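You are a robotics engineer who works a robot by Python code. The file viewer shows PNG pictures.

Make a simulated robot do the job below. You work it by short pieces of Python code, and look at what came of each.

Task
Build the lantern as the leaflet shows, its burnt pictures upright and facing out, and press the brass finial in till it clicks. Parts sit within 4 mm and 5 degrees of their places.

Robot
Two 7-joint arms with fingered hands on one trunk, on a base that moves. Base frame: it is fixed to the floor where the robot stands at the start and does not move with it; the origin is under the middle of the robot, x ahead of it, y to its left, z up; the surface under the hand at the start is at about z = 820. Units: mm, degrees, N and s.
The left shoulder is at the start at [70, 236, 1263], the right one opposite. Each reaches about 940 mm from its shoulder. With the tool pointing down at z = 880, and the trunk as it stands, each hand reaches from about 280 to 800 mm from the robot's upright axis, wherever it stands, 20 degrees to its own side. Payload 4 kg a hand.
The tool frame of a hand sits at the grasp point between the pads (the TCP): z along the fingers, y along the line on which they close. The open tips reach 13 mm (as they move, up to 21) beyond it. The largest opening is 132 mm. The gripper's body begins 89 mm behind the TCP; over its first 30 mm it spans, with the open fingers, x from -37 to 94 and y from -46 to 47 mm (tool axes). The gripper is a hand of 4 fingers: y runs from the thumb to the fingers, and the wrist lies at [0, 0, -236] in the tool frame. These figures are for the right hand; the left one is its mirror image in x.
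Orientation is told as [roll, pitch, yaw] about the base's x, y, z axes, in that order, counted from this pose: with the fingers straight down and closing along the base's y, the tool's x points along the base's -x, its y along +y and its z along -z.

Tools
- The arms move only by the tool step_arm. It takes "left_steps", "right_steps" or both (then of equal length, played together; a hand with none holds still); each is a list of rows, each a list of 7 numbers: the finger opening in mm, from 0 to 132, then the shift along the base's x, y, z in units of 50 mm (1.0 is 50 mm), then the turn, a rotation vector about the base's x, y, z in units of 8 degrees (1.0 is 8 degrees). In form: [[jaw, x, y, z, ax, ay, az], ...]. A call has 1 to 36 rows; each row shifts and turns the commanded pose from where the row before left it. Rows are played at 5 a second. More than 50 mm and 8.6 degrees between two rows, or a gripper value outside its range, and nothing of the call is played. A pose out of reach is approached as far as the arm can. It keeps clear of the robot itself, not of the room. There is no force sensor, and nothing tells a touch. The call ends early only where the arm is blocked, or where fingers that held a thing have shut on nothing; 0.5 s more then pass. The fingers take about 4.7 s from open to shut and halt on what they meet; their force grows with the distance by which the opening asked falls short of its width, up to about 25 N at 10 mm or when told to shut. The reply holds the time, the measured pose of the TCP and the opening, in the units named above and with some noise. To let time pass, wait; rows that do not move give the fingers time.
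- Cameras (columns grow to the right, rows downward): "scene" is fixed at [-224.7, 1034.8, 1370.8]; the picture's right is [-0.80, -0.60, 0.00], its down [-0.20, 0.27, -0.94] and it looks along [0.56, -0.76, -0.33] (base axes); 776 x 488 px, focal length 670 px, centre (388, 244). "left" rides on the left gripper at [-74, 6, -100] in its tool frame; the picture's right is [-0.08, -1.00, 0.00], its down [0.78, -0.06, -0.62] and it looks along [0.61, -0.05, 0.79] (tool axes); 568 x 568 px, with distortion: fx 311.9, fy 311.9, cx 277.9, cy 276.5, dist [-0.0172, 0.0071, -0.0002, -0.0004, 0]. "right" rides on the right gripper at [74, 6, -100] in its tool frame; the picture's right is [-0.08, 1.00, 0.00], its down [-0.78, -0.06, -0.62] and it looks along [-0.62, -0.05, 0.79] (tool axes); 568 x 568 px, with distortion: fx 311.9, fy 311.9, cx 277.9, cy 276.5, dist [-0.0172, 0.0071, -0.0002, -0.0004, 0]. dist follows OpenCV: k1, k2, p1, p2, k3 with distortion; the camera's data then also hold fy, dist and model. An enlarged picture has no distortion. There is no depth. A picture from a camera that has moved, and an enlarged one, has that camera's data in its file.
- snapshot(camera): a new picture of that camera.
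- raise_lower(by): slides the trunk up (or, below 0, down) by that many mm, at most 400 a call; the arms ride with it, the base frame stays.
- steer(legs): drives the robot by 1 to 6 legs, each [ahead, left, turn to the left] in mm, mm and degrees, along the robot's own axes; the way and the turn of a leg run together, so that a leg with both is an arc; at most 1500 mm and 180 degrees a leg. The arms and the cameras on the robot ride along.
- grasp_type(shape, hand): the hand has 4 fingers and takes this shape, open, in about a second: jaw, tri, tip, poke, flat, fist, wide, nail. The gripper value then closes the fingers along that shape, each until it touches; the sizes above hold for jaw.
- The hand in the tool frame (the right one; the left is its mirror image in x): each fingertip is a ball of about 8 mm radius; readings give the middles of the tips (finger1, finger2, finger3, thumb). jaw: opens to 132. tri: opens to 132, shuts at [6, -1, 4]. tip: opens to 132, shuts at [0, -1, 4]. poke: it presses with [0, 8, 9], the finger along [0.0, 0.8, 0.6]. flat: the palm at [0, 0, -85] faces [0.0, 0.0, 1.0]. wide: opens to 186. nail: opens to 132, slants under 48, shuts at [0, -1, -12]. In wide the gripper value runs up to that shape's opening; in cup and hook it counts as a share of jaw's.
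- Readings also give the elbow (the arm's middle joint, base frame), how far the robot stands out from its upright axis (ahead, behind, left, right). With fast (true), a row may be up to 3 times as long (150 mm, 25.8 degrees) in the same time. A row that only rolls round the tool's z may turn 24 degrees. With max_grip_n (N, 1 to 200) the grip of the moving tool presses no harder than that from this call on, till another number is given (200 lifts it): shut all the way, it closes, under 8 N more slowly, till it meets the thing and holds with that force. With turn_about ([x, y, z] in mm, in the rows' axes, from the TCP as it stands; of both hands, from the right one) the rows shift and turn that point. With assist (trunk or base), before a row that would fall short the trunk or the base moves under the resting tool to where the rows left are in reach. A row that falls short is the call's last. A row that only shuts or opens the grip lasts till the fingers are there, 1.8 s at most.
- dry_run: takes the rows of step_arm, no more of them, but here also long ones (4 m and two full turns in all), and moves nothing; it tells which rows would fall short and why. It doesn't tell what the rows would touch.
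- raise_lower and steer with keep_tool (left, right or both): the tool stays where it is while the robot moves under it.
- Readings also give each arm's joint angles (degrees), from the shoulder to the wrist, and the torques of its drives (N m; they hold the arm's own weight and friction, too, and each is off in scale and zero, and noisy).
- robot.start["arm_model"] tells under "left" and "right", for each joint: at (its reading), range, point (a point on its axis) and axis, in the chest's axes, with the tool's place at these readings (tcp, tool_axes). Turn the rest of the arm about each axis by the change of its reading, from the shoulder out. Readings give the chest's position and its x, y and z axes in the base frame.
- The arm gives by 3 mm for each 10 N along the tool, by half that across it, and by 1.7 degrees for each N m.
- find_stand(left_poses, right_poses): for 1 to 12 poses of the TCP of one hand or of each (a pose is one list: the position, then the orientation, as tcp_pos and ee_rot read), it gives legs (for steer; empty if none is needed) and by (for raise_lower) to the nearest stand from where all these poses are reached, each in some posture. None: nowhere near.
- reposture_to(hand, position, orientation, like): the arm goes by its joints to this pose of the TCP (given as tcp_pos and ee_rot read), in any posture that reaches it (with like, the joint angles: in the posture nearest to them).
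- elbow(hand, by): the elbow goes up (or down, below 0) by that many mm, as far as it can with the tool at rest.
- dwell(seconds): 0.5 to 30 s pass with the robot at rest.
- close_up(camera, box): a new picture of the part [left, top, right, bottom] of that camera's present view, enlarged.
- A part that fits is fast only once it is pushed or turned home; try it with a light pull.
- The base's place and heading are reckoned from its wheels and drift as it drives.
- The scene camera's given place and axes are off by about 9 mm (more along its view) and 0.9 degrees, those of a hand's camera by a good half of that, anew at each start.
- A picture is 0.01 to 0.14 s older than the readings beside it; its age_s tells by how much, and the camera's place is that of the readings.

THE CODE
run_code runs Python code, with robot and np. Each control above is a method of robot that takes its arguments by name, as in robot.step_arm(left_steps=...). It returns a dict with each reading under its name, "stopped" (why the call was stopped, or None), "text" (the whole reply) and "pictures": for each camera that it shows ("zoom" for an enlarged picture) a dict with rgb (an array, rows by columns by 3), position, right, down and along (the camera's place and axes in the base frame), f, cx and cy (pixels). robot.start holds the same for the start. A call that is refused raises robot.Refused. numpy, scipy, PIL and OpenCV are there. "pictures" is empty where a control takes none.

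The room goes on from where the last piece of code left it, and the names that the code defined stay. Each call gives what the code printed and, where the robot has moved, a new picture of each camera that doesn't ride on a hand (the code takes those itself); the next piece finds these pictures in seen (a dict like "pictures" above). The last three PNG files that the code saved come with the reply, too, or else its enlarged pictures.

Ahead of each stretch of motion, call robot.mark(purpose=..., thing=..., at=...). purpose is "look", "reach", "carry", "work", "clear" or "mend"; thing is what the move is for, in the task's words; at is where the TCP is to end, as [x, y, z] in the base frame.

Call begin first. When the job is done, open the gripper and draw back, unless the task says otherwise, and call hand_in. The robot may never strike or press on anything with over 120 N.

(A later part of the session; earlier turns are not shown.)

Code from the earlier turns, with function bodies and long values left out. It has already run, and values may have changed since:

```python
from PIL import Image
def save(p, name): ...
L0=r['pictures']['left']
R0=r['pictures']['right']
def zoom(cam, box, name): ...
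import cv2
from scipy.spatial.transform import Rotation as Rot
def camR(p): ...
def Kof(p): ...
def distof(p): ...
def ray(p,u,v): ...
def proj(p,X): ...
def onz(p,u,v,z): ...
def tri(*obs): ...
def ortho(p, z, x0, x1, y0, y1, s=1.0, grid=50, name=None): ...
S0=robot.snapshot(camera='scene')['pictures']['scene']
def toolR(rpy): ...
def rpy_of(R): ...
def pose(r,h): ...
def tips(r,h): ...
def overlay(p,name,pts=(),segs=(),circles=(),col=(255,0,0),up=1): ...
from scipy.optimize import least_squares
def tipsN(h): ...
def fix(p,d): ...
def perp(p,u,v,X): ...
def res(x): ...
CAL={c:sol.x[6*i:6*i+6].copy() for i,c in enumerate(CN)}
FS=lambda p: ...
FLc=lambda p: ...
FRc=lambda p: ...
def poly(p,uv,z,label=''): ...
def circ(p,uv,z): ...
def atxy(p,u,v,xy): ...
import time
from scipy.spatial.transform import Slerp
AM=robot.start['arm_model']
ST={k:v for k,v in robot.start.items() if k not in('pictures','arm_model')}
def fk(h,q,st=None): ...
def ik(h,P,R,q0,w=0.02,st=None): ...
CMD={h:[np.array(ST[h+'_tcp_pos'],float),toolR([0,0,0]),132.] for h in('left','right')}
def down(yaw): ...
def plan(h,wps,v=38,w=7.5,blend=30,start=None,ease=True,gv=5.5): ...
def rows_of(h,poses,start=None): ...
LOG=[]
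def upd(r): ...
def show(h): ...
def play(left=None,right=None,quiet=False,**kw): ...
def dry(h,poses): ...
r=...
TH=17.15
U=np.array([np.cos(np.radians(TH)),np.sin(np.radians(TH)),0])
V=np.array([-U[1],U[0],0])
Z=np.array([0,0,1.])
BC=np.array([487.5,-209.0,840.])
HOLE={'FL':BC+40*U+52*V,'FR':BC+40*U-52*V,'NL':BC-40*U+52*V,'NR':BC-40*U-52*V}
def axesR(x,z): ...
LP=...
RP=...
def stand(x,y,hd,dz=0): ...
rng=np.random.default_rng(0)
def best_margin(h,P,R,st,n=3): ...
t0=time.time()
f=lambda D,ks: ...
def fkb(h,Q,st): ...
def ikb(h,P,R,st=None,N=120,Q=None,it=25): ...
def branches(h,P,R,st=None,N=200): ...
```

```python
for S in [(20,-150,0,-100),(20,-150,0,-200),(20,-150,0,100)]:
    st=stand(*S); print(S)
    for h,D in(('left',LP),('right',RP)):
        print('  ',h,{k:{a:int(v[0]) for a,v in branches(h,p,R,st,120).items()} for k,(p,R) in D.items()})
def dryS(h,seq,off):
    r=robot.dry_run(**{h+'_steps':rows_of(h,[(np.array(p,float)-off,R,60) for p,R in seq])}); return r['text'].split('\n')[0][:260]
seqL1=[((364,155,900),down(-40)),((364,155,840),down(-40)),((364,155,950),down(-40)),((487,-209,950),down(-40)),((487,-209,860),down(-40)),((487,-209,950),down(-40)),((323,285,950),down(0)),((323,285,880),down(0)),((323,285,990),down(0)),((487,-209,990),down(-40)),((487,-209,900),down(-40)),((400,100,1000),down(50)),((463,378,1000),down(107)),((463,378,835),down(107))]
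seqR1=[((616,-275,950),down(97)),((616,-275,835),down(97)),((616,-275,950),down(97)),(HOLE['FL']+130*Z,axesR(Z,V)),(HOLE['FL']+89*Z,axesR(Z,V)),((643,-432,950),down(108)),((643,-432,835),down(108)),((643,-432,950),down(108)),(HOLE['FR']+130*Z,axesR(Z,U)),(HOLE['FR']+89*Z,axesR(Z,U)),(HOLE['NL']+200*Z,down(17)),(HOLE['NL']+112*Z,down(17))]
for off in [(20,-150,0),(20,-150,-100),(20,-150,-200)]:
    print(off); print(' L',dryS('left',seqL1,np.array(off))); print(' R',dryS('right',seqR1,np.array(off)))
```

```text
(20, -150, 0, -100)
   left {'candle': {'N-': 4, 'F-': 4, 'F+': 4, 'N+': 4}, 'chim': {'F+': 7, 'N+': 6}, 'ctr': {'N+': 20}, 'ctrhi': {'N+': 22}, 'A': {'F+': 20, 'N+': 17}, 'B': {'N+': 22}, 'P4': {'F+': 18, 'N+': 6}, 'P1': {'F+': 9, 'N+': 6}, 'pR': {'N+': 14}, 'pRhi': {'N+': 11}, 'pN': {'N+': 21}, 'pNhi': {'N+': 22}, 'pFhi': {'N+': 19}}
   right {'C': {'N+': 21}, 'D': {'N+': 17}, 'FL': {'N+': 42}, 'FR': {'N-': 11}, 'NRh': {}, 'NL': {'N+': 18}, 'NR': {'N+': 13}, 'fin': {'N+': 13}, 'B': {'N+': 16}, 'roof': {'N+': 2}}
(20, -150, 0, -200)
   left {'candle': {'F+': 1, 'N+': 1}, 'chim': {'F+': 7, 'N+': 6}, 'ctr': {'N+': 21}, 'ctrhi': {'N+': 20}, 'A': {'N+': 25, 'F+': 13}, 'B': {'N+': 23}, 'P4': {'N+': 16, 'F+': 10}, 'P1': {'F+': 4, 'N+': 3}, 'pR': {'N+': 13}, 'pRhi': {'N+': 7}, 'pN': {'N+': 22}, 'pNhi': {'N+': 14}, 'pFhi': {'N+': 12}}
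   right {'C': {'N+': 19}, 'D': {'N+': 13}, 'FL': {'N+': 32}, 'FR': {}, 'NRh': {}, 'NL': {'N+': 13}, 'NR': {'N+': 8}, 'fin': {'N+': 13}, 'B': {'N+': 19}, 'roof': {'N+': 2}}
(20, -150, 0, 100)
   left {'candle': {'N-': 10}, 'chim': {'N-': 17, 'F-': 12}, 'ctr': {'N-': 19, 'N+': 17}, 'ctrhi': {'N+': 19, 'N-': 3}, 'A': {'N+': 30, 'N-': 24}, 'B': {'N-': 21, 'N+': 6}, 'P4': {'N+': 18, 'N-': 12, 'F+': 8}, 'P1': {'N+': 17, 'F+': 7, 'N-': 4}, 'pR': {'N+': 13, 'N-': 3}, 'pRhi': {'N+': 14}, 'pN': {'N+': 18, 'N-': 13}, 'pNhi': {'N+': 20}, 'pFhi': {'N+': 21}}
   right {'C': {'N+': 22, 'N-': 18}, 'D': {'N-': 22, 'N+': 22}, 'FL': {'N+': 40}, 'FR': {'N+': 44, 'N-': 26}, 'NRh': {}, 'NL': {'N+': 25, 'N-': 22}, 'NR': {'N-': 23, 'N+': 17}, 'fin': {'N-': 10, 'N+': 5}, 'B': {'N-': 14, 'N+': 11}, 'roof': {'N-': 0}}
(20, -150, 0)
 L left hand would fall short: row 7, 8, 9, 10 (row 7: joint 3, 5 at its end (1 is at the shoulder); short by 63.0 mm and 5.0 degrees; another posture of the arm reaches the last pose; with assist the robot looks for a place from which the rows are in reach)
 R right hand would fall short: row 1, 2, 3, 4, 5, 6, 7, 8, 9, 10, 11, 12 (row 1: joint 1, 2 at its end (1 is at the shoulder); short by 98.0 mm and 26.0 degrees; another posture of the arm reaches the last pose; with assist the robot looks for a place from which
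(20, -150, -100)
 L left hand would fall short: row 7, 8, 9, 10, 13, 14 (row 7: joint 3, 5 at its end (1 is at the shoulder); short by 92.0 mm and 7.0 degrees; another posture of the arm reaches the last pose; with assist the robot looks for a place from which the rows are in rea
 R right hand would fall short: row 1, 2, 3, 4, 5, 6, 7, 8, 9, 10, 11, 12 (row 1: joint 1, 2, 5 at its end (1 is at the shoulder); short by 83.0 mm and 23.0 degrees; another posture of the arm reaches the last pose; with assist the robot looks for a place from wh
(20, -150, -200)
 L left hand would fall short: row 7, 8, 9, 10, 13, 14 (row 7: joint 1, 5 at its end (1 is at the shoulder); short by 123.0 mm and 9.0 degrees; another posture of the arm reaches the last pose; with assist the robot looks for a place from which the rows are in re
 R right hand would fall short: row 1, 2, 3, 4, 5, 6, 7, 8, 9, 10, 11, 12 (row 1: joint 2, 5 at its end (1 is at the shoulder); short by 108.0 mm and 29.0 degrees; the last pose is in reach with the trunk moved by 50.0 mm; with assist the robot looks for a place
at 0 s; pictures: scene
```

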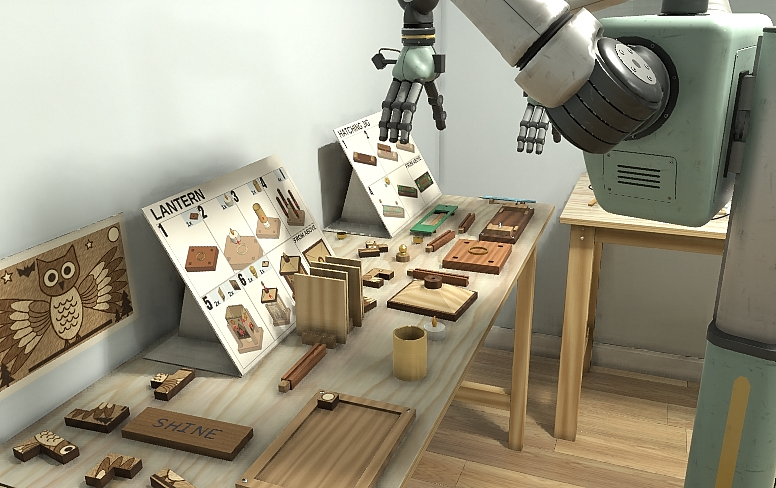

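```python
def nat(h,P,R,st=None,N=24,j7=True):
    g=np.random.default_rng(2); Q=np.array([95,20,-110,100,-60,15,0])+g.uniform(-1,1,(N,7))*np.array([40,30,35,25,25,25,100])
    Q,m,pt=ikb(h,P,R,st,Q=Q,it=18); rg=np.array(AM[h]['range'],float)
    if not len(Q): return -99,None,None
    M=np.minimum(Q-rg[:,0],rg[:,1]-Q); m=(M if j7 else M[:,:6]).min(1); m=np.where((Q[:,1]<90)&(Q[:,2]<0),m,-98); i=m.argmax()
    return m[i],Q[i],pt[i]
st=stand(0,0,0); ys=list(range(650,-251,-75))
for z in (760,860,960,1080):
    print('z',z,'   ',' '.join('%4d'%y for y in ys))
    for x in (650,575,500,425,350,275):
        print('   x',x,' ',' '.join('%4d'%nat('left',(x,y,z),down(80),st,j7=False)[0] for y in ys))
```

```text
z 760      650  575  500  425  350  275  200  125   50  -25 -100 -175 -250
   x 650    -99  -99   -1   23   23   23   23   23   14  -11  -99  -99  -99
   x 575    -11   23   24   26   25   24   23   25   23   17    0  -32  -99
   x 500     26   25   25   26   26   24   22   25   25   22   12   -5  -98
   x 425     29   28   27   25   26   24   22   24   25   23   15    3  -18
   x 350     30   29   29   27   25   22   22   23   23   23   14    4  -10
   x 275    -98  -98  -98   21   15   12   12   15   21   19   11    3   -9
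z 860      650  575  500  425  350  275  200  125   50  -25 -100 -175 -250
   x 650    -99  -13   15   14   16   19   21   21   19    6  -16  -99  -99
   x 575      1   16   16   16   19   22   21   23   23   19    6  -11  -99
   x 500     16   17   17   18   20   21   22   22   23   23   14    0  -20
   x 425     14   15   15   16   18   19   21   23   24   24   15    4  -11
   x 350    -98  -98  -98   11   14   10   10   13   19   22   14    4   -8
   x 275    -98  -98  -98  -98    2   -1   -1    2    9   18   10    2   -9
z 960      650  575  500  425  350  275  200  125   50  -25 -100 -175 -250
   x 650    -99  -15   10   13   14   16   17   17   17    9   -5  -99  -99
   x 575     -1   10   12   14   16   17   19   21   22   20    8   -8  -24
   x 500      8    8    9   11   14   17   19   21   24   24   14    2  -17
   x 425      2    0    1    7   11   15   17   20   25   24   16    5   -9
   x 350    -98  -98  -98   -3    6    3    3    6   13   22   16    5   -7
   x 275    -98  -98  -98  -98   -6  -11  -10   -6    2   12   12    2   -9
z 1080      650  575  500  425  350  275  200  125   50  -25 -100 -175 -250
   x 650    -99  -31   -7    5    8   10   13   14   14    6   -6  -99  -99
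   x 575    -27    0    3    5    6   13   16   18   19   19    6   -7  -20
   x 500     -3   -1    0    4    7   11   16   19   24   24   14    0  -14
   x 425     -8  -10   -6   -1    3   10   17   20   24   26   18    6   -9
   x 350    -29  -98  -26  -12    0    2    2    6   12   22   19    7   -5
   x 275    -98  -98  -98  -98  -12  -12  -11   -7    1   12   18    6   -5
at 0 s; pictures: none, as the robot has not moved
```

```python
p=FS(S0)
print('side table leg',onz(p,565,440,0),'main leg',onz(p,516,449,0))
leg=onz(p,565,440,0); print(atxy(p,580,222,leg[:2]))
for z in (750,800,820): print(z,onz(p,560,219,z),onz(p,725,235,z))
LP2={'candle':((364,155,836),down(-20)),'candhi':((364,155,930),down(-20)),'chim':((323,285,885),down(20)),'chimhi':((323,285,940),down(20)),'ctr':((487,-209,856),down(-20)),'A':((463,378,833),down(107)),'Ahi':((463,378,1000),down(107)),
'P4':((506,290,1000),down(106)),'pR':((503,-259,950),down(17)),'pRhi':((503,-259,1090),down(17)),'pNhi':((449,-221,1090),down(107))}
RP2={k:RP[k] for k in ['C','D','FL','FR','NL','NR','fin']}
for S in [(0,-150,0,100),(-20,-150,5,100),(0,-200,10,100),(-20,-200,10,100),(20,-250,17,100),(0,-200,10,50),(0,-200,10,0),(-30,-120,0,50),(20,-220,12,150)]:
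    st=stand(*S); print(S,{k:int(nat('left',p,R,st)[0]) for k,(p,R) in LP2.items()},{k:int(nat('right',p,R,st,60)[0]) for k,(p,R) in RP2.items()})
```

```text
side table leg [ 467.82 -796.1     0.  ] main leg [ 576.11 -656.74    0.  ]
(-12.9, 759.0)
750 [ 550.99 -812.38  750.  ] [ 115.61 -936.61  750.  ]
800 [ 488.78 -662.89  800.  ] [  88.5 -777.1  800. ]
820 [ 463.89 -603.1   820.  ] [  77.66 -713.3   820.  ]
(0, -150, 0, 100) {'candle': 22, 'candhi': 17, 'chim': 24, 'chimhi': 13, 'ctr': 18, 'A': 30, 'Ahi': 12, 'P4': 16, 'pR': 12, 'pRhi': 13, 'pNhi': 19} {'C': 26, 'D': 26, 'FL': 36, 'FR': 45, 'NL': 24, 'NR': 23, 'fin': 1}
(-20, -150, 5, 100) {'candle': 22, 'candhi': 21, 'chim': 24, 'chimhi': 16, 'ctr': 11, 'A': 27, 'Ahi': 14, 'P4': 16, 'pR': 3, 'pRhi': 5, 'pNhi': 14} {'C': 25, 'D': 27, 'FL': 36, 'FR': 45, 'NL': 23, 'NR': 23, 'fin': 6}
(0, -200, 10, 100) {'candle': 16, 'candhi': 20, 'chim': 23, 'chimhi': 17, 'ctr': 14, 'A': 26, 'Ahi': 16, 'P4': 18, 'pR': 7, 'pRhi': 8, 'pNhi': 17} {'C': 25, 'D': 27, 'FL': 47, 'FR': 31, 'NL': 24, 'NR': 23, 'fin': 12}
(-20, -200, 10, 100) {'candle': 16, 'candhi': 20, 'chim': 23, 'chimhi': 17, 'ctr': 12, 'A': 26, 'Ahi': 17, 'P4': 17, 'pR': 5, 'pRhi': 6, 'pNhi': 16} {'C': 25, 'D': 27, 'FL': 43, 'FR': 34, 'NL': 23, 'NR': 23, 'fin': 4}
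(20, -250, 17, 100) {'candle': 10, 'candhi': 14, 'chim': 24, 'chimhi': 18, 'ctr': 14, 'A': 24, 'Ahi': 17, 'P4': 18, 'pR': 8, 'pRhi': 9, 'pNhi': 17} {'C': 26, 'D': 28, 'FL': 56, 'FR': 17, 'NL': 25, 'NR': 22, 'fin': 20}
(0, -200, 10, 50) {'candle': 19, 'candhi': 16, 'chim': 17, 'chimhi': 12, 'ctr': 14, 'A': 24, 'Ahi': 13, 'P4': 14, 'pR': 8, 'pRhi': 8, 'pNhi': 17} {'C': 25, 'D': 24, 'FL': 52, 'FR': 26, 'NL': 24, 'NR': 22, 'fin': 17}
(0, -200, 10, 0) {'candle': 20, 'candhi': 14, 'chim': 11, 'chimhi': 5, 'ctr': 15, 'A': 20, 'Ahi': 8, 'P4': 12, 'pR': 8, 'pRhi': 8, 'pNhi': 18} {'C': 23, 'D': 22, 'FL': 49, 'FR': 23, 'NL': 26, 'NR': 21, 'fin': 19}
(-30, -120, 0, 50) {'candle': 23, 'candhi': 16, 'chim': 16, 'chimhi': 8, 'ctr': 13, 'A': 25, 'Ahi': 9, 'P4': 14, 'pR': 5, 'pRhi': 5, 'pNhi': 16} {'C': 23, 'D': 22, 'FL': 34, 'FR': 39, 'NL': 25, 'NR': 22, 'fin': 3}
(20, -220, 12, 150) {'candle': 11, 'candhi': 16, 'chim': 28, 'chimhi': 23, 'ctr': 14, 'A': 32, 'Ahi': 19, 'P4': 19, 'pR': 8, 'pRhi': 10, 'pNhi': 17} {'C': 29, 'D': 30, 'FL': 45, 'FR': 28, 'NL': 24, 'NR': 23, 'fin': 10}
at 0 s; pictures: none, as the robot has not moved
```

```python
def T_of(p,R): T=np.eye(4); T[:3,:3]=R; T[:3,3]=p; return T
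def Rz(a): return Rot.from_euler('z',a,degrees=True).as_matrix()
def Rv(ax,a): ax=np.array(ax,float); return Rot.from_rotvec(ax/np.linalg.norm(ax)*np.radians(a)).as_matrix()
def expT(d): return T_of(d[:3],Rot.from_rotvec(np.radians(d[3:])).as_matrix())
def logT(T): return np.r_[T[:3,3],np.degrees(Rot.from_matrix(T[:3,:3]).as_rotvec())]
def ap(T,P): return np.asarray(P,float)@T[:3,:3].T+T[:3,3]
inv=np.linalg.inv
def camT(p): return T_of(p['position'],Rot.from_matrix(camR(p).T).as_matrix())
FR={}
def frame(n,T,sig): FR[n]={'T':T.copy(),'T0':T.copy(),'sig':np.array(sig,float)}
def chain(ns,ov=None):
    T=np.eye(4)
    for n in ns: T=T@(ov[1] if ov and ov[0]==n else FR[n]['T'])
    return T
def prism(pl,z0,z1,ends=(1,1),sides=True):
    E=[]
    for i,a in enumerate(pl):
        b=pl[(i+1)%len(pl)]
        if ends[0]: E.append(((*a,z0),(*b,z0)))
        if ends[1]: E.append(((*a,z1),(*b,z1)))
        if sides: E.append(((*a,z0),(*a,z1)))
    return E
def rect(a,b,cx=0,cy=0): return [(cx-a,cy-b),(cx+a,cy-b),(cx+a,cy+b),(cx-a,cy+b)]
MOD={}
def mkmodels(hole=6.1,ro=22.9,ri=19.4,ten=5.8,tl=14.5,ph=117.,cr=18.8,co=25.9,ci=23.0):
    MOD['base']=dict(E=prism(rect(62.5,75),-20,0,(0,1))+sum([prism(rect(hole,hole,a,b),0,0,(0,1),False) for a in(-40,40) for b in(-52,52)],[]),C=[(ro,5),(ri,5),(ro,0)],S=[],box=[((-62.5,-75,-20),(62.5,75,0))],cyl=[(ro,0,5)])
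    MOD['roof']=dict(E=prism(rect(58.2,70.2),0,13.4,(0,1))+prism(rect(58.2,70.2),0,0,(1,0),False),C=[(17,51.6),(4.2,51.6)],S=[(17,37,51)],box=[((-58.2,-70.2,0),(58.2,70.2,13.4)),((-35,-42,0),(35,42,24))],cyl=[(17,0,51.6)])
    # post: origin at shoulder, z to the top, groove g1=+x, g2=-y
    pl=[(-9,-9),(-3,-9),(-3,-4),(3,-4),(3,-9),(9,-9),(9,-3),(4,-3),(4,3),(9,3),(9,9),(-9,9)]
    MOD['post']=dict(E=prism(pl,0,120,sides=False)+[((*a,0),(*a,120)) for a in pl if 9 in(abs(a[0]),abs(a[1]))]+prism(rect(ten,ten),-tl,0,(1,0)),C=[],S=[],box=[((-9,-9,0),(-3,9,120)),((-9,3,0),(9,9,120)),((-9,-4,0),(4,9,120)),((3,-9,0),(9,-3,120)),((-ten,-ten,-tl),(ten,ten,1))],cyl=[])
    MOD['candle']=dict(E=[],C=[(cr,0),(cr,16)],S=[(cr,1,15)],box=[],cyl=[(cr,0,16),(5,16,37)])
    MOD['chim']=dict(E=[],C=[(co,0),(co,70),(ci,70)],S=[(co,1,69)],box=[],cyl=[(co,0,70)])
    for n,w in(('wide',47),('narrow',35)): # origin top centre, x along width, picture on -y
        MOD[n]=dict(E=prism(rect(w,2),-ph,0),C=[],S=[],box=[((-w,-2,-ph),(w,2,0))],cyl=[])
    MOD['rack']=dict(E=[],C=[],S=[],box=[((-29,-58,0),(29,58,20))],cyl=[])
    MOD['holder']=dict(E=[],C=[(16,14)],S=[(16,1,13)],box=[],cyl=[(16,0,14)])
    MOD['finial']=dict(E=[],C=[(9,18.5),(9,10),(3.4,24.2),(7.7,0)],S=[(9,10.5,18),(7.7,0,3),(4,-11,-1)],box=[],cyl=[(9,10,18.5),(7.7,0,3),(4,-12,24),(6,18,21),(6,7,10)])
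mkmodels()
def samples(m,cl,step):
    P=[];D=[]
    for a,b in m['E']:
        a=np.array(a,float);b=np.array(b,float);L=np.linalg.norm(b-a); n=max(2,int(L/(step if L>20 else step/2))); s=np.linspace(1.2/L,1-1.2/L,n)
        P.append(a+s[:,None]*(b-a)); D.append(np.tile((b-a)/L,(n,1)))
    for r,z in m['C']:
        t=np.linspace(0,2*np.pi,max(16,int(2*np.pi*r/step*1.5)),endpoint=False); P.append(np.c_[r*np.cos(t),r*np.sin(t),0*t+z]); D.append(np.c_[-np.sin(t),np.cos(t),0*t])
    for r,z0,z1 in m['S']:
        d=np.hypot(*cl[:2])
        if d>r*1.05:
            for sg in(-1,1):
                t=np.arctan2(cl[1],cl[0])+sg*np.arccos(r/d); zz=np.linspace(z0,z1,max(3,int((z1-z0)/step*1.5))); P.append(np.c_[0*zz+r*np.cos(t),0*zz+r*np.sin(t),zz]); D.append(np.tile([0,0,1.],(len(zz),1)))
    return (np.vstack(P),np.vstack(D)) if P else (np.zeros((0,3)),)*2
def hidden(m,T,c,P,e):
    Ti=inv(T); o=ap(Ti,c); d=ap(Ti,P)-o; H=np.zeros(len(P),bool); d=np.where(abs(d)<1e-9,1e-9,d)
    for lo,hi in m['box']:
        t0=(np.array(lo)+e-o)/d; t1=(np.array(hi)-e-o)/d; a=np.minimum(t0,t1).max(1); b=np.maximum(t0,t1).min(1); H|=(a<b)&(a<1)&(b>0)
    for r,z0,z1 in m['cyl']:
        A=(d[:,:2]**2).sum(1); B=d[:,:2]@o[:2]; Cc=o[:2]@o[:2]-(r-e)**2; q=B*B-A*Cc; s=np.sqrt(np.maximum(q,0))
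        t0=(z0+e-o[2])/d[:,2]; t1=(z1-e-o[2])/d[:,2]; a=np.maximum((-B-s)/A,np.minimum(t0,t1)); b=np.minimum((-B+s)/A,np.maximum(t0,t1)); H|=(q>0)&(a<b)&(a<1)&(b>0)
    return H
def handballs(tp):
    B=[]
    for i,t in enumerate(np.array(tp,float)):
        s=-1 if i==3 else 1; root=np.array([t[0],s*22,-88.]); L=np.linalg.norm(t-root); bul=np.sqrt(max(110**2-L*L,0))*0.4; n=np.cross([-s,0,0],(t-root)/L)
        for a in np.linspace(0,1,16): B.append((*(t+(root-t)*a+n*bul*4*a*(1-a)),9.5+min(a*30,5)))
    for x in(-15,15):
        for y in(-18,18): B.append((x,y,-110,28))
    for z in(-140,-170,-200,-230): B.append((0,0,z,36))
    return np.array(B)
OBJ={}  # name -> (model, frame name, holder)
SHOT=[]
MN={'left':T_of([-74,6,-100],(inv(T_of(*pose(robot.start,'left')))@camT(L0))[:3,:3]),'right':T_of([74,6,-100],(inv(T_of(*pose(robot.start,'right')))@camT(R0))[:3,:3])}
for h in MN:
    frame('m'+h,MN[h],[4,4,5,.45,.45,.45]); FR['m'+h]['T']=MN[h]@expT(CAL[h])
frame('scene',camT(S0)@expT(CAL['scene']),[8,8,8,.5,.5,.5])
def newshot():
    k=len(SHOT); s=dict(k=k,st=dict(ST),cmd={h:list(CMD[h]) for h in CMD},obj={},pics=[],full={})
    for h in MN:
        p=robot.snapshot(camera=h)['pictures'][h]; s['full'][h]=p
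        frame(f'{h}{k}',camT(p)@inv(MN[h]),[.6,.6,.6,.12,.12,.12])
    for n,(m,f,hold) in OBJ.items(): s['obj'][n]=(m,([f'{hold}{k}'] if hold in MN else [hold] if hold else [])+[f])
    SHOT.append(s); return s
def cchain(s,cam): return ['scene'] if cam=='scene' else [f"{cam}{s['k']}",'m'+cam]
def posed(p,T): q=dict(p); q['position']=T[:3,3]; q['right'],q['down'],q['along']=T[:3,:3].T; return q
def cur(pic): return posed(pic['p'],chain(pic['cc']))
def look(s,cam,pts,pad=8):
    full=S0 if cam=='scene' else s['full'][cam]; H,W=full['rgb'].shape[:2]; q=posed(full,chain(cchain(s,cam))); pts=np.atleast_2d(pts)
    pp=np.vstack([pts+pad*a for a in np.r_[np.eye(3),-np.eye(3)]]); uv=proj(q,pp); uv=uv[abs(uv).max(1)<5e3]
    if not len(uv): return None
    lo=np.maximum(uv.min(0),0); hi=np.minimum(uv.max(0),[W,H])
    if (hi-lo).min()<8: return None
    sc=max((hi[0]-lo[0])/W,(hi[1]-lo[1])/H,1/9); c=np.clip((lo+hi)/2,np.array([W,H])*sc/2,np.array([W,H])*(1-sc/2)); b=np.r_[c-np.array([W,H])*sc/2,c+np.array([W,H])*sc/2]
    p=robot.close_up(camera=cam,box=[int(round(a)) for a in b])['pictures']['zoom']
    pic=dict(p=p,cam=cam,s=s,cc=cchain(s,cam),G={},im=cv2.GaussianBlur(np.sqrt(np.asarray(p['rgb']).astype(np.float32)*255),(0,0),0.8)); s['pics'].append(pic); return pic
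def visible(pic,n,step=4,balls=True):
    s=pic['s']; q=cur(pic); m,oc=s['obj'][n]; T=chain(oc); c=q['position']; P,D=samples(MOD[m],ap(inv(T),c),step)
    if not len(P): return P,np.zeros((0,2)),np.zeros((0,2)),np.zeros(0)
    Pw=ap(T,P); uv=proj(q,Pw); H,W=pic['im'].shape[:2]; ok=(uv>6).all(1)&(uv[:,0]<W-6)&(uv[:,1]<H-6)
    if ok.any():
        for n2,(m2,oc2) in s['obj'].items(): ok&=~hidden(MOD[m2],chain(oc2),c,Pw,0.05 if n2==n else -0.7)
        for h in (MN if balls else []):
            B=handballs(s['st'][h+'_fingertips']); Bw=ap(FR[f"{h}{s['k']}"]['T'],B[:,:3])-c; d=Pw-c; L=np.linalg.norm(d,axis=1); d=d/L[:,None]
            t=np.clip(d@Bw.T,0,L[:,None]); ok&=~((np.linalg.norm(t[...,None]*d[:,None]-Bw,axis=2)<B[:,3]).any(1))
    tg=proj(q,ap(T,P+D*.5))-uv; ln=np.linalg.norm(tg,axis=1); sc=q['f']/np.maximum((Pw-c)@q['along'],1); ok&=ln>0.1*sc
    nr=np.c_[-tg[:,1],tg[:,0]]/np.maximum(ln,1e-9)[:,None]
    return P[ok],uv[ok],nr[ok],sc[ok]
def detect(pic,n,rg,thr=2.0):
    P,uv,nr,sc=visible(pic,n); pic['G'].pop(n,None)
    if len(P)<4: return
    R=int(max(3,np.ceil(rg*sc.max())))+1; o=np.arange(-R,R+.01,.5); tg=np.c_[nr[:,1],-nr[:,0]]; pr=0
    for a in(-2,-1,0,1,2):
        M=(uv[:,None]+o[None,:,None]*nr[:,None]+a*tg[:,None]).astype(np.float32); pr=pr+cv2.remap(pic['im'],M[...,0],M[...,1],cv2.INTER_LINEAR,borderMode=cv2.BORDER_REPLICATE)/5
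    g=np.linalg.norm(pr[:,2:]-pr[:,:-2],axis=2); o=o[1:-1]; pk=np.zeros_like(g,bool); pk[:,1:-1]=(g[:,1:-1]>=g[:,:-2])&(g[:,1:-1]>g[:,2:])
    rr=np.maximum(rg*sc,2.5)[:,None]; w=np.sqrt(g)*pk*(g>thr)*np.exp(-(o[None]/rr)**2)*(abs(o[None])<=rr); i=w.argmax(1); k=np.arange(len(P)); ok=w[k,i]>0; i=np.clip(i,1,len(o)-2)
    a,b,c=g[k,i-1],g[k,i],g[k,i+1]; off=o[i]+.5*np.clip(.5*(a-c)/np.minimum(a-2*b+c,-1e-6),-1,1)
    if ok.sum()>=4: pic['G'][n]=dict(P=P[ok],q=(uv+off[:,None]*nr)[ok],n=nr[ok],sc=sc[ok],w=np.minimum(b[ok]/10,1))
def gres(pic,n,ov=None):
    G=pic['G'][n]; X=ap(inv(chain(pic['cc'],ov))@chain(pic['s']['obj'][n][1],ov),G['P']); p=pic['p']
    return ((X[:,:2]/X[:,2:]*p['f']+[p['cx'],p['cy']]-G['q'])*G['n']).sum(1)/G['sc']
EXTRA=[]
def solve(pics,free,c,it=3,objs=None):
    idx={n:i for i,n in enumerate(free)}; N=6*len(free)
    for _ in range(it):
        H=np.zeros((N,N)); b=np.zeros(N)
        for n,i in idx.items():
            f=FR[n]; d=logT(inv(f['T0'])@f['T']); H[6*i:6*i+6,6*i:6*i+6]+=np.diag(1/f['sig']**2); b[6*i:6*i+6]-=d/f['sig']**2
        terms=[((lambda ov,pic=pic,n=n:gres(pic,n,ov)),pic['cc']+pic['s']['obj'][n][1],pic['G'][n]['w']) for pic in pics for n in pic['G'] if objs is None or n in objs]+EXTRA
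        for fn,fr,w0 in terms:
            fs=[f for f in dict.fromkeys(fr) if f in idx]
            if not fs: continue
            r=fn(None); J=np.stack([(fn((f,FR[f]['T']@E_))-r)/.01 for f in fs for E_ in EPS],1); cols=np.concatenate([np.arange(6)+6*idx[f] for f in fs])
            w=np.ones(len(r)) if w0 is None else w0/(1+(r/c)**2)/0.45**2
            H[np.ix_(cols,cols)]+=J.T@(J*w[:,None]); b[cols]-=J.T@(w*r)
        d=np.linalg.solve(H,b)
        for n,i in idx.items(): FR[n]['T']=FR[n]['T']@expT(d[6*i:6*i+6])
    sd=np.sqrt(np.diag(inv(H)))
    for n,i in idx.items(): FR[n]['sd']=sd[6*i:6*i+6]
EPS=[expT(np.eye(6)[i]*.01) for i in range(6)]
def fit(pics,free,objs=None,rgs=(3,2,1.2,.8),verbose=True):
    pics=[p for p in pics if p]
    for rg in rgs:
        for pic in pics:
            for n in (objs or pic['s']['obj']):
                if n in pic['s']['obj']: detect(pic,n,rg)
        solve(pics,free,max(rg/3,.2),objs=objs)
    if verbose:
        for pic in pics: print(' ',pic['cam'],pic['s']['k'],{n:(len(pic['G'][n]['P']),round(float(np.median(abs(gres(pic,n)))),2)) for n in pic['G'] if objs is None or n in objs})
def draw(pics,name,objs=None,step=2):
    ims=[]
    for pic in pics:
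        if not pic: continue
        im=np.asarray(pic['p']['rgb']).astype(np.uint8).copy()
        for n in (pic['s']['obj'] if objs is None else objs):
            if n not in pic['s']['obj']: continue
            for q in visible(pic,n,step)[1]: cv2.circle(im,(int(q[0]*16),int(q[1]*16)),14,(0,255,255) if n=='base' else (0,60,255),-1,cv2.LINE_AA,4)
        ims.append(np.pad(im,((0,568-im.shape[0]),(0,0),(0,0))))
    Image.fromarray(np.hstack(ims)).save(name)
def addobj(n,m,T,sig=(2,2,.3,.02,.02,1),hold=None):
    f=n+'#'+str(sum(k.startswith(n+'#') for k in FR)); frame(f,T,sig); OBJ[n]=(m,f,hold); return f
def OF(n): return OBJ[n][1]
def OT(n,s=None): return chain((s or SHOT[-1])['obj'][n][1])
def lying(c,ang):
    t=np.array([np.cos(np.radians(ang)),np.sin(np.radians(ang)),0]); return T_of(np.r_[c,829.]+60*t,axesR(Z,-t))
addobj('base','base',T_of(BC,Rz(TH))); addobj('roof','roof',T_of([441,44.3,820.2],Rz(99.95)))
for n,c,a in(('A',(463.1,377.9),106.6),('B',(488.5,-55.1),12.4),('C',(612.9,-249.3),97.4),('D',(635.6,-406.1),108.3)): addobj(n,'post',lying(c,a),(.3,2,2,1,.02,.02))
addobj('candle','candle',T_of([364,155,820.2],Rz(0))); addobj('chim','chim',T_of([323.5,285.5,820.2],Rz(0)))
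for n,m,c in(('P1','narrow',(532.2,199.2)),('P2','wide',(523.6,231)),('P3','narrow',(515.9,256.9)),('P4','wide',(506.4,289.7))): addobj(n,m,T_of([*c,941.6],Rz(16.3)),(2,2,1,1,.1,1))
addobj('rack','rack',T_of([519.5,244.2,820],Rz(16.5))); addobj('holder','holder',T_of([626,-108.7,820.2],Rz(0))); addobj('finial','finial',T_of([626,-108.7,834.3],Rz(0)))
def corners(n,s=None):
    m=MOD[OBJ[n][0]]; P=[[(lo,hi)[i][0],(lo,hi)[j][1],(lo,hi)[k][2]] for lo,hi in m['box']+[((-r,-r,a),(r,r,b)) for r,a,b in m['cyl']] for i in(0,1) for j in(0,1) for k in(0,1)]; return ap(OT(n,s),P)
def lookat(s,cam,ns,pad=8): return look(s,cam,np.vstack([corners(n,s) for n in ns]),pad)
s=newshot()
for ns in(['base'],['roof','B'],['A'],['C','D'],['candle','chim'],['P1','P4'],['holder','finial']): lookat(s,'scene',ns)
for ns in(['base'],['roof','B'],['candle'],['P1','P4']): lookat(s,'left',ns)
for ns in(['base'],['C','D']): lookat(s,'right',ns)
t0=time.time(); fit(s['pics'],['scene','left0','right0']+[OF(n) for n in OBJ if n!='rack'],rgs=(2,1.2,.8)); print(time.time()-t0)
for n in ['scene','left0','right0']+[OF(n) for n in OBJ]: print(n,logT(inv(FR[n]['T0'])@FR[n]['T']))
P=s['pics']; draw([P[0],P[7]],'a.png'); draw([P[5],P[10]],'b.png'); draw([P[4],P[12]],'c.png')
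```

```text
scene 0 {'base': (387, 0.12), 'roof': (25, 0.03), 'B': (103, 0.11), 'C': (137, 0.1), 'D': (32, 0.22)}
  scene 0 {'base': (4, 0.14), 'roof': (255, 0.11), 'B': (228, 0.16), 'candle': (15, 0.19)}
  scene 0 {'A': (231, 0.12), 'P4': (5, 0.11)}
  scene 0 {'base': (228, 0.09), 'C': (232, 0.14), 'D': (228, 0.12), 'holder': (12, 0.15)}
  scene 0 {'roof': (57, 0.1), 'candle': (64, 0.2), 'chim': (196, 0.16), 'P1': (5, 0.2), 'P2': (16, 0.15)}
  scene 0 {'roof': (45, 0.1), 'A': (25, 0.07), 'chim': (56, 0.1), 'P1': (84, 0.26), 'P2': (111, 0.2), 'P3': (96, 0.18), 'P4': (136, 0.33), 'holder': (21, 0.11)}
  scene 0 {'base': (18, 0.05), 'roof': (49, 0.06), 'B': (120, 0.13), 'C': (163, 0.11), 'P1': (22, 0.18), 'holder': (39, 0.1), 'finial': (53, 0.15)}
  left 0 {'base': (383, 0.14)}
  left 0 {'roof': (227, 0.19), 'B': (213, 0.15), 'candle': (18, 0.18)}
  left 0 {'candle': (76, 0.11)}
  left 0 {'P1': (82, 0.3), 'P2': (75, 0.25), 'P3': (44, 0.45), 'P4': (44, 0.2)}
  right 0 {'base': (248, 0.13)}
  right 0 {'base': (66, 0.07), 'C': (118, 0.08), 'D': (224, 0.14)}
1.5944631099700928
scene [-3.22  1.3   5.77  0.04  0.14 -0.06]
left0 [ 0.55  0.36  1.16  0.14 -0.16  0.02]
right0 [-0.5  -0.34  0.22 -0.1   0.16  0.06]
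base#0 [ 0.33 -0.02  0.02 -0.01  0.01 -0.09]
roof#0 [ 0.03 -0.48  0.01 -0.01  0.01  0.02]
A#0 [-0.18 -0.38  1.21 -0.1  -0.01  0.  ]
B#0 [-0.06 -0.38 -0.49 -0.21 -0.   -0.  ]
C#0 [-0.09  0.14  0.5  -0.02 -0.01  0.  ]
D#0 [ 0.06  0.48  0.25  0.09 -0.    0.  ]
candle#0 [-0.48  1.27  0.87 -0.   -0.    0.  ]
chim#0 [ 1.02 -0.06  0.13 -0.01 -0.   -0.  ]
P1#0 [-0.18 -0.4  -0.52  0.34 -0.08 -0.3 ]
P2#0 [-0.08  0.01 -0.67 -1.67  0.03 -0.23]
P3#0 [ 0.14 -0.18 -0.66  1.18 -0.01 -0.59]
P4#0 [ 0.13 -0.06 -0.54 -0.01 -0.06  1.21]
rack#0 [0. 0. 0. 0. 0. 0.]
holder#0 [-0.3  -0.39 -0.03  0.    0.    0.  ]
finial#0 [-1.81  1.63 -0.15 -0.    0.   -0.  ]
at 0 s; pictures: a.png, b.png, c.png
```

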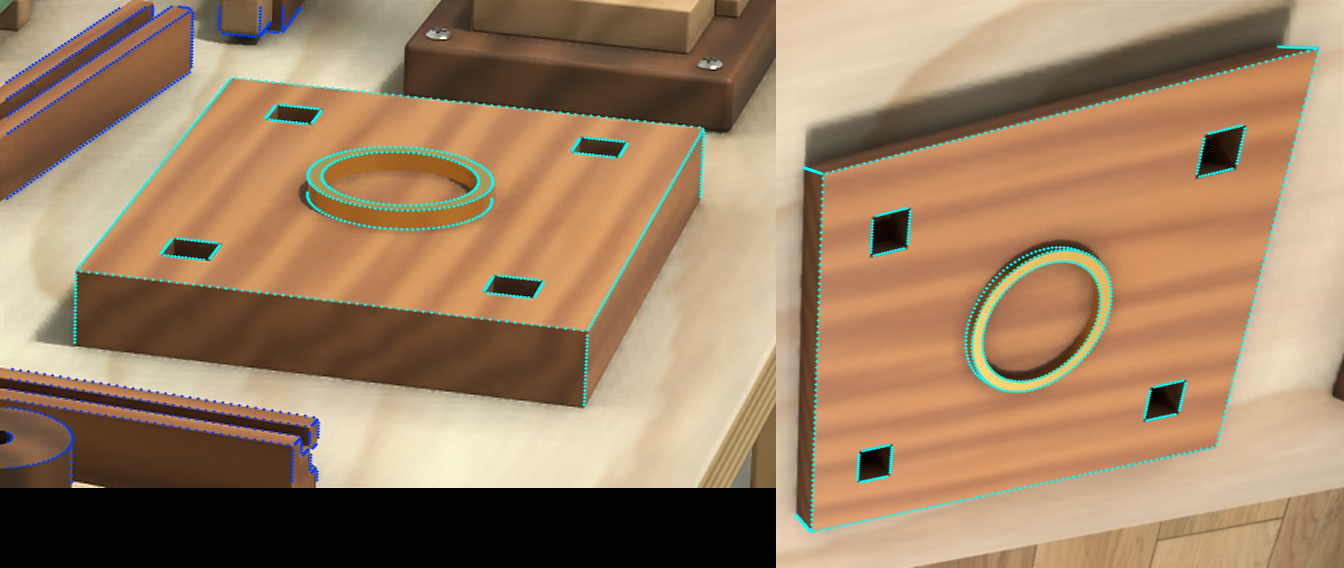

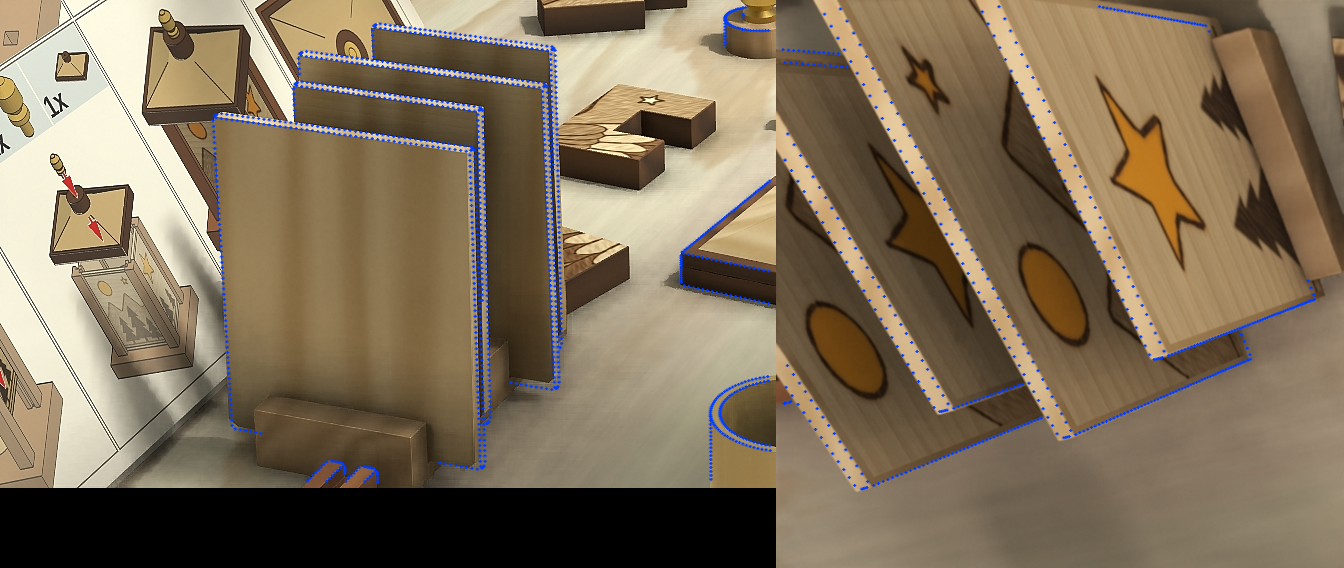

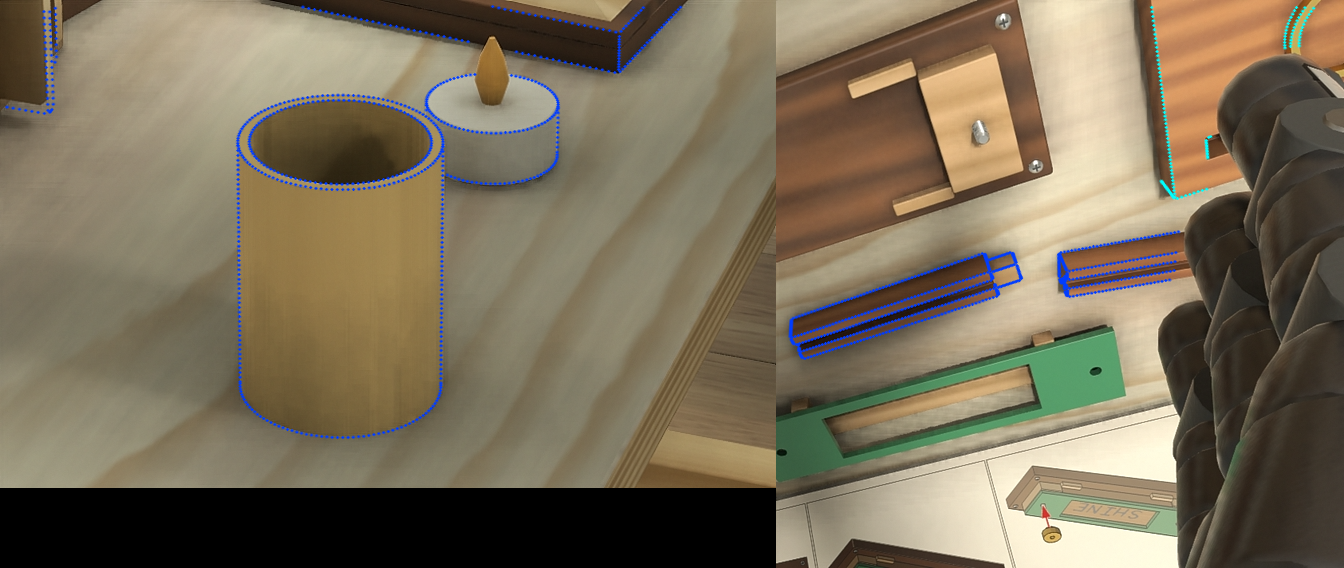

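```python
mkmodels(ph=116)
def dryS(h,seq,S):
    C=Rz(S[2]); o=np.array([S[0],S[1],S[3]])
    r=robot.dry_run(**{h+'_steps':rows_of(h,[(C.T@(np.array(p,float)-o),C.T@R,60) for p,R in seq])}); return r['text'].split('\n')[0][:200]
seqL1=[((364,155,900),down(-20)),((364,155,840),down(-20)),((364,155,930),down(-20)),((487,-209,930),down(-40)),((487,-209,860),down(-40)),((487,-209,950),down(-40)),((323,285,940),down(20)),((323,285,880),down(20)),((323,285,960),down(20)),((487,-209,960),down(-40)),((487,-209,900),down(-40)),((400,100,1000),down(50)),((463,378,1000),down(107)),((463,378,835),down(107))]
seqL2=[((532,199,980),down(16)),((532,199,940),down(16)),((532,199,1000),down(16)),((503,-259,1090),down(17)),((503,-259,955),down(17)),((506,290,1000),down(196)),((506,290,940),down(196)),((525,-197,1090),down(107)),((525,-197,955),down(107))]
for S in [(10,-190,4,70),(10,-190,0,70),(20,-170,0,70),(10,-190,4,100)]:
    print(S,dryS('left',seqL1,S)); print('   ',dryS('left',seqL2,S))
    st=stand(*S); print({k:int(nat('left',p,R,st)[0]) for k,(p,R) in LP2.items()},{k:int(nat('right',p,R,st,60)[0]) for k,(p,R) in RP2.items()})
```

```text
(10, -190, 4, 70) every row is in reach
    every row is in reach
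{'candle': 19, 'candhi': 16, 'chim': 19, 'chimhi': 8, 'ctr': 19, 'A': 26, 'Ahi': 11, 'P4': 14, 'pR': 14, 'pRhi': 15, 'pNhi': 22} {'C': 25, 'D': 26, 'FL': 48, 'FR': 39, 'NL': 26, 'NR': 23, 'fin': 5}
(10, -190, 0, 70) every row is in reach
    every row is in reach
{'candle': 18, 'candhi': 14, 'chim': -98, 'chimhi': -98, 'ctr': 24, 'A': 27, 'Ahi': 7, 'P4': 12, 'pR': 18, 'pRhi': 19, 'pNhi': 24} {'C': 24, 'D': 25, 'FL': 46, 'FR': 41, 'NL': 25, 'NR': 23, 'fin': 0}
(20, -170, 0, 70) every row is in reach
    every row is in reach
{'candle': 21, 'candhi': 11, 'chim': -98, 'chimhi': -98, 'ctr': 21, 'A': 27, 'Ahi': 5, 'P4': 12, 'pR': 16, 'pRhi': 16, 'pNhi': 24} {'C': 25, 'D': 26, 'FL': 46, 'FR': 39, 'NL': 26, 'NR': 23, 'fin': 3}
(10, -190, 4, 100) every row is in reach
    every row is in reach
{'candle': 17, 'candhi': 19, 'chim': 24, 'chimhi': 14, 'ctr': 20, 'A': 29, 'Ahi': 13, 'P4': 14, 'pR': 13, 'pRhi': 15, 'pNhi': 21} {'C': 26, 'D': 27, 'FL': 44, 'FR': 44, 'NL': 25, 'NR': 23, 'fin': 3}
at 0 s; pictures: scene
```

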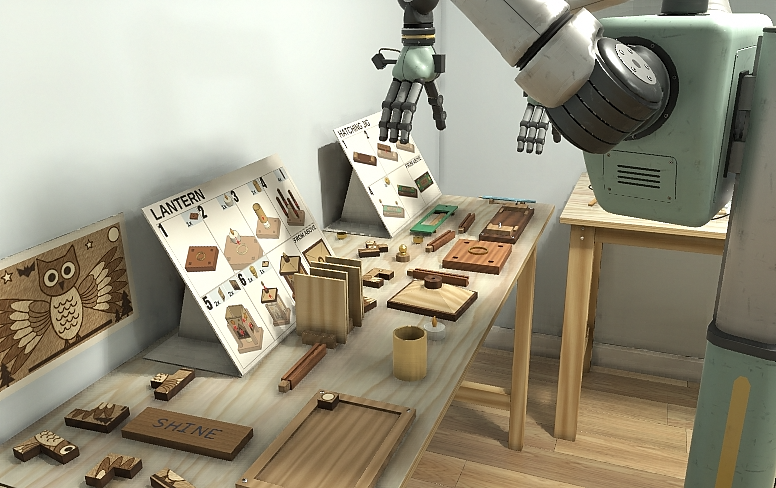

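```python
robot.mark(purpose='reach',thing='candle',at=[364,156,842])
r=robot.steer(legs=[[5,-195,6]]); upd(r); print(r['stopped'],r['robot x, y, heading'])
r=robot.raise_lower(by=70); upd(r); print(r['text'])
for h in CMD: CMD[h][0],CMD[h][1]=pose(ST,h)
s=newshot()
for h in MN: print(h,logT(inv(T_of(*pose(ST,h)))@FR[f"{h}{s['k']}"]['T']))
a=lookat(s,'left',['base'],20); b=lookat(s,'left',['roof','B'],20); c=lookat(s,'right',['C','D'],20); d=lookat(s,'right',['base'],20)
draw([a,b],'a.png'); draw([c,d],'b.png')
```

```text
None [15.5, -195.3, 6.0]
t: 3.7
left_tcp_pos: [493.4, -116.5, 1222.8]
left_ee_rot: [0.2, 0.1, 5.8]
left_finger_gap: 131.9
left_shape: jaw
left_fingertips: [[-23.0, 73.8, 4.5], [-0.5, 73.9, 4.4], [23.9, 74.0, 4.8], [0.3, -76.3, 3.7]]
left_joint angles: [133.5, 13.8, -110.9, 99.9, -73.5, 39.8, -95.9]
left_joint torques: [20.18, 2.1, 5.26, -6.56, -0.25, -0.07, 0.15]
left_elbow: [311.1, 122.0, 1559.6]
right_tcp_pos: [504.7, -580.9, 1126.0]
right_ee_rot: [0.1, 0.2, 5.8]
right_finger_gap: 131.8
right_shape: jaw
right_fingertips: [[22.5, 74.5, 4.6], [0.4, 74.0, 4.8], [-23.0, 74.0, 4.1], [0.5, -75.3, 4.5]]
right_joint angles: [-22.0, 124.8, 17.5, 113.0, -68.8, 25.9, 40.1]
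right_joint torques: [14.21, 12.78, 8.28, -3.55, -0.04, 0.07, -0.05]
right_elbow: [242.1, -695.1, 1513.3]
trunk travel left (down, up): [-812.0, 128.0]
robot x, y, heading: [15.5, -195.1, 6.0]
stands out: [585.0, 288.0, 355.0, 602.0]
chest position: [21.0, -201.3, 1333.7]
chest axes: [[0.9949, 0.1012, -0.0032], [-0.1012, 0.9949, 0.0014], [0.0034, -0.001, 1.0]]
left [-0.87  1.04 -0.12  0.01  0.01 -0.03]
right [ 0.39  0.35 -0.92 -0.03 -0.07 -0.15]
at 4 s; pictures: scene, a.png, b.png
```

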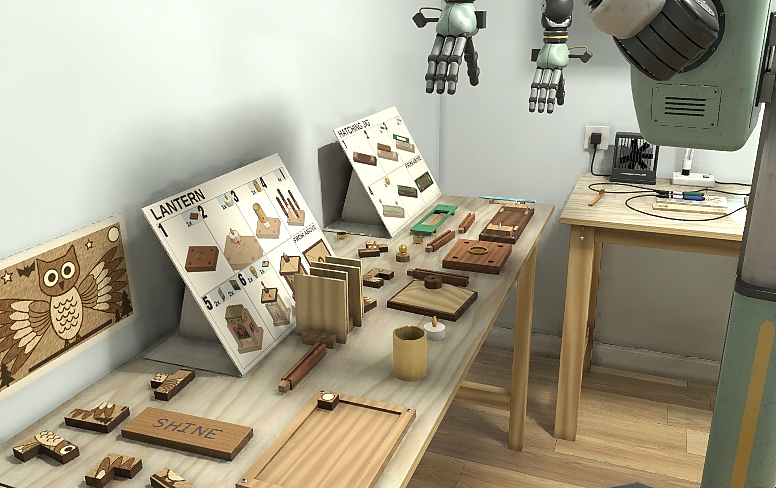

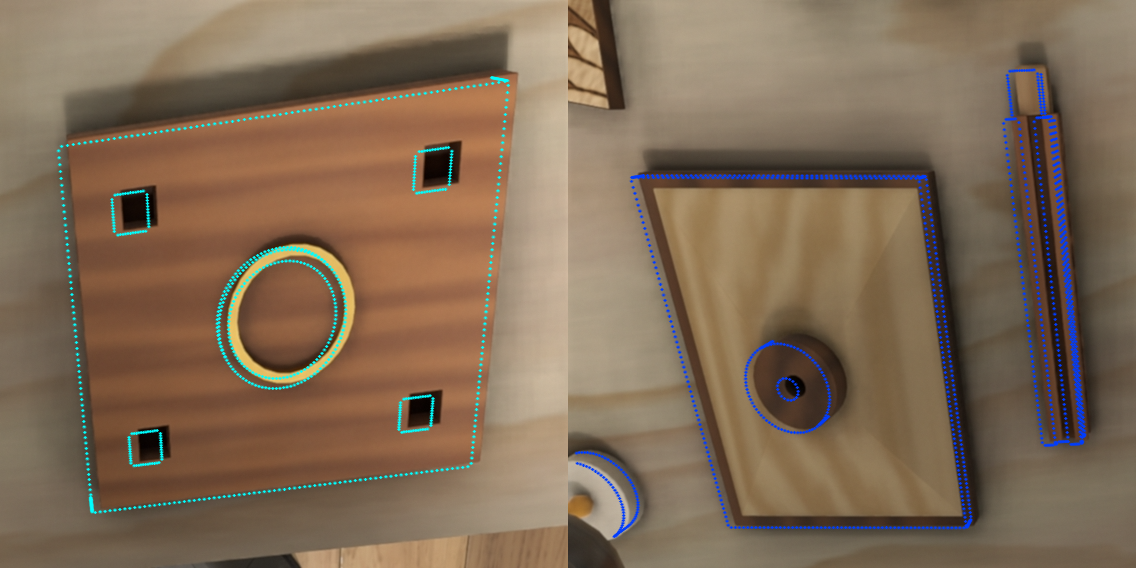

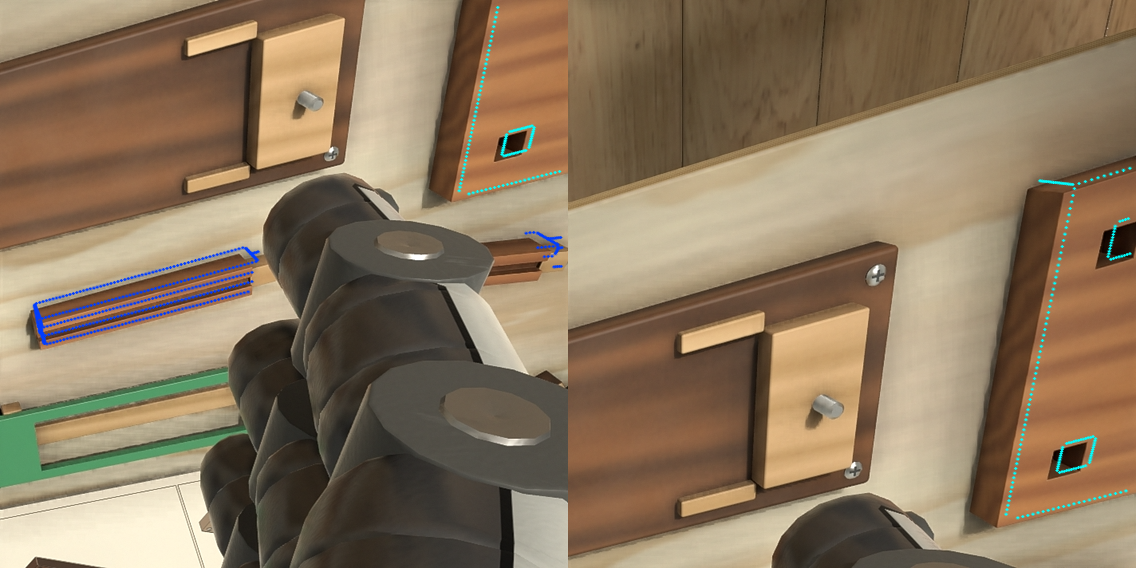

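```python
frame('odo',np.eye(4),[10,10,.05,.005,.005,1])
for p in s['pics']: p['cc']=['odo']+p['cc']
fit(s['pics'],['odo'],rgs=(7,6,4,3,2,1.2)); fit(s['pics'],['odo','left1','right1'],rgs=(1.5,1,.8))
print(logT(FR['odo']['T']), ap(FR['odo']['T'],BC)-BC)
def dev(n): return logT(inv(FR[n]['T0'])@FR[n]['T'])
print(dev('left1'),dev('right1'))
Ti=inv(FR['odo']['T'])
for n in ['scene','left0','right0']+[OF(n) for n in OBJ]: FR[n]['T']=Ti@FR[n]['T']; FR[n]['T0']=Ti@FR[n]['T0']
for n in('left0','right0'): FR[n]['sig']=np.array([1.5,1.5,.6,.12,.12,.2])
for p in s['pics']: p['cc']=p['cc'][1:]
print({n:OT(n)[:3,3] for n in OBJ}); print(seen['scene']['position'])
```

```text
left 1 {'base': (372, 0.23)}
  left 1 {'roof': (270, 0.33), 'B': (264, 0.29), 'candle': (33, 0.28)}
  right 1 {'base': (69, 0.16), 'C': (68, 0.32), 'D': (180, 0.18)}
  right 1 {'base': (109, 0.16)}
  left 1 {'base': (372, 0.12)}
  left 1 {'roof': (272, 0.22), 'B': (264, 0.2), 'candle': (30, 0.36)}
  right 1 {'base': (70, 0.08), 'C': (65, 0.18), 'D': (180, 0.08)}
  right 1 {'base': (108, 0.13)}
[-2.7   3.33  0.   -0.   -0.   -0.08] [-2.99  2.68  0.01]
[ 0.37  0.54 -0.52  0.06 -0.19  0.05] [-0.36 -0.53  0.09 -0.04  0.16  0.08]
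{'base': array([ 490.81, -211.6 ,  840.01]), 'roof': array([444.12,  41.67, 820.2 ]), 'A': array([448.79, 431.62, 828.82]), 'B': array([550.42, -45.08, 828.94]), 'C': array([ 608.06, -192.83,  828.9 ]), 'D': array([ 619.56, -352.02,  829.05]), 'candle': array([366.02, 153.43, 821.06]), 'chim': array([326.84, 282.54, 820.32]), 'P1': array([534.58, 196.15, 941.07]), 'P2': array([525.91, 228.36, 940.93]), 'P3': array([518.44, 254.13, 940.93]), 'P4': array([508.85, 287.03, 941.06]), 'rack': array([521.88, 241.57, 819.99]), 'holder': array([ 628.56, -111.58,  820.16]), 'finial': array([ 627.04, -109.56,  834.14])}
[-224.7 1034.8 1370.8]
at 4 s; pictures: none, as the robot has not moved
```

```python
robot.mark(purpose='reach',thing='candle',at=[366,153,842])
r=play(left=plan('left',[((366,153,915),down(-20),66),((366,153,880),None,62)]))
s=newshot(); print(logT(inv(T_of(*pose(ST,'left')))@FR[f"left{s['k']}"]['T']))
a=lookat(s,'left',['candle'],35); b=look(s,'scene',[[366,153,820],[366,153,980]],30)
save(s['full']['left'],'b.png'); draw([a,b],'a.png')
```

```text
left t 7.5 tcp [365.9, 155.8, 881.3] rot [-0.3, 0.3, -20.1] gap 61.3 | cmd [366. 153. 880.] [  0.   0. -20.] 62.0
  tips [[-23.2, 39.4, 4.6], [-0.3, 38.8, 5.4], [23.8, 38.4, 5.5], [-0.3, -40.1, 3.7]]
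  q [95.7, 62.0, -125.9, 121.6, -61.8, -13.0, -150.4] tau [16.2, -1.56, 5.31, -0.45, -0.13, -0.2, 0.21] elb [215.8, 354.0, 1329.1] chest [20.2, -198.7, 1329.4]
[-1.02  0.08  0.42 -0.11 -0.03 -0.03]
at 8 s; pictures: scene, b.png, a.png
```

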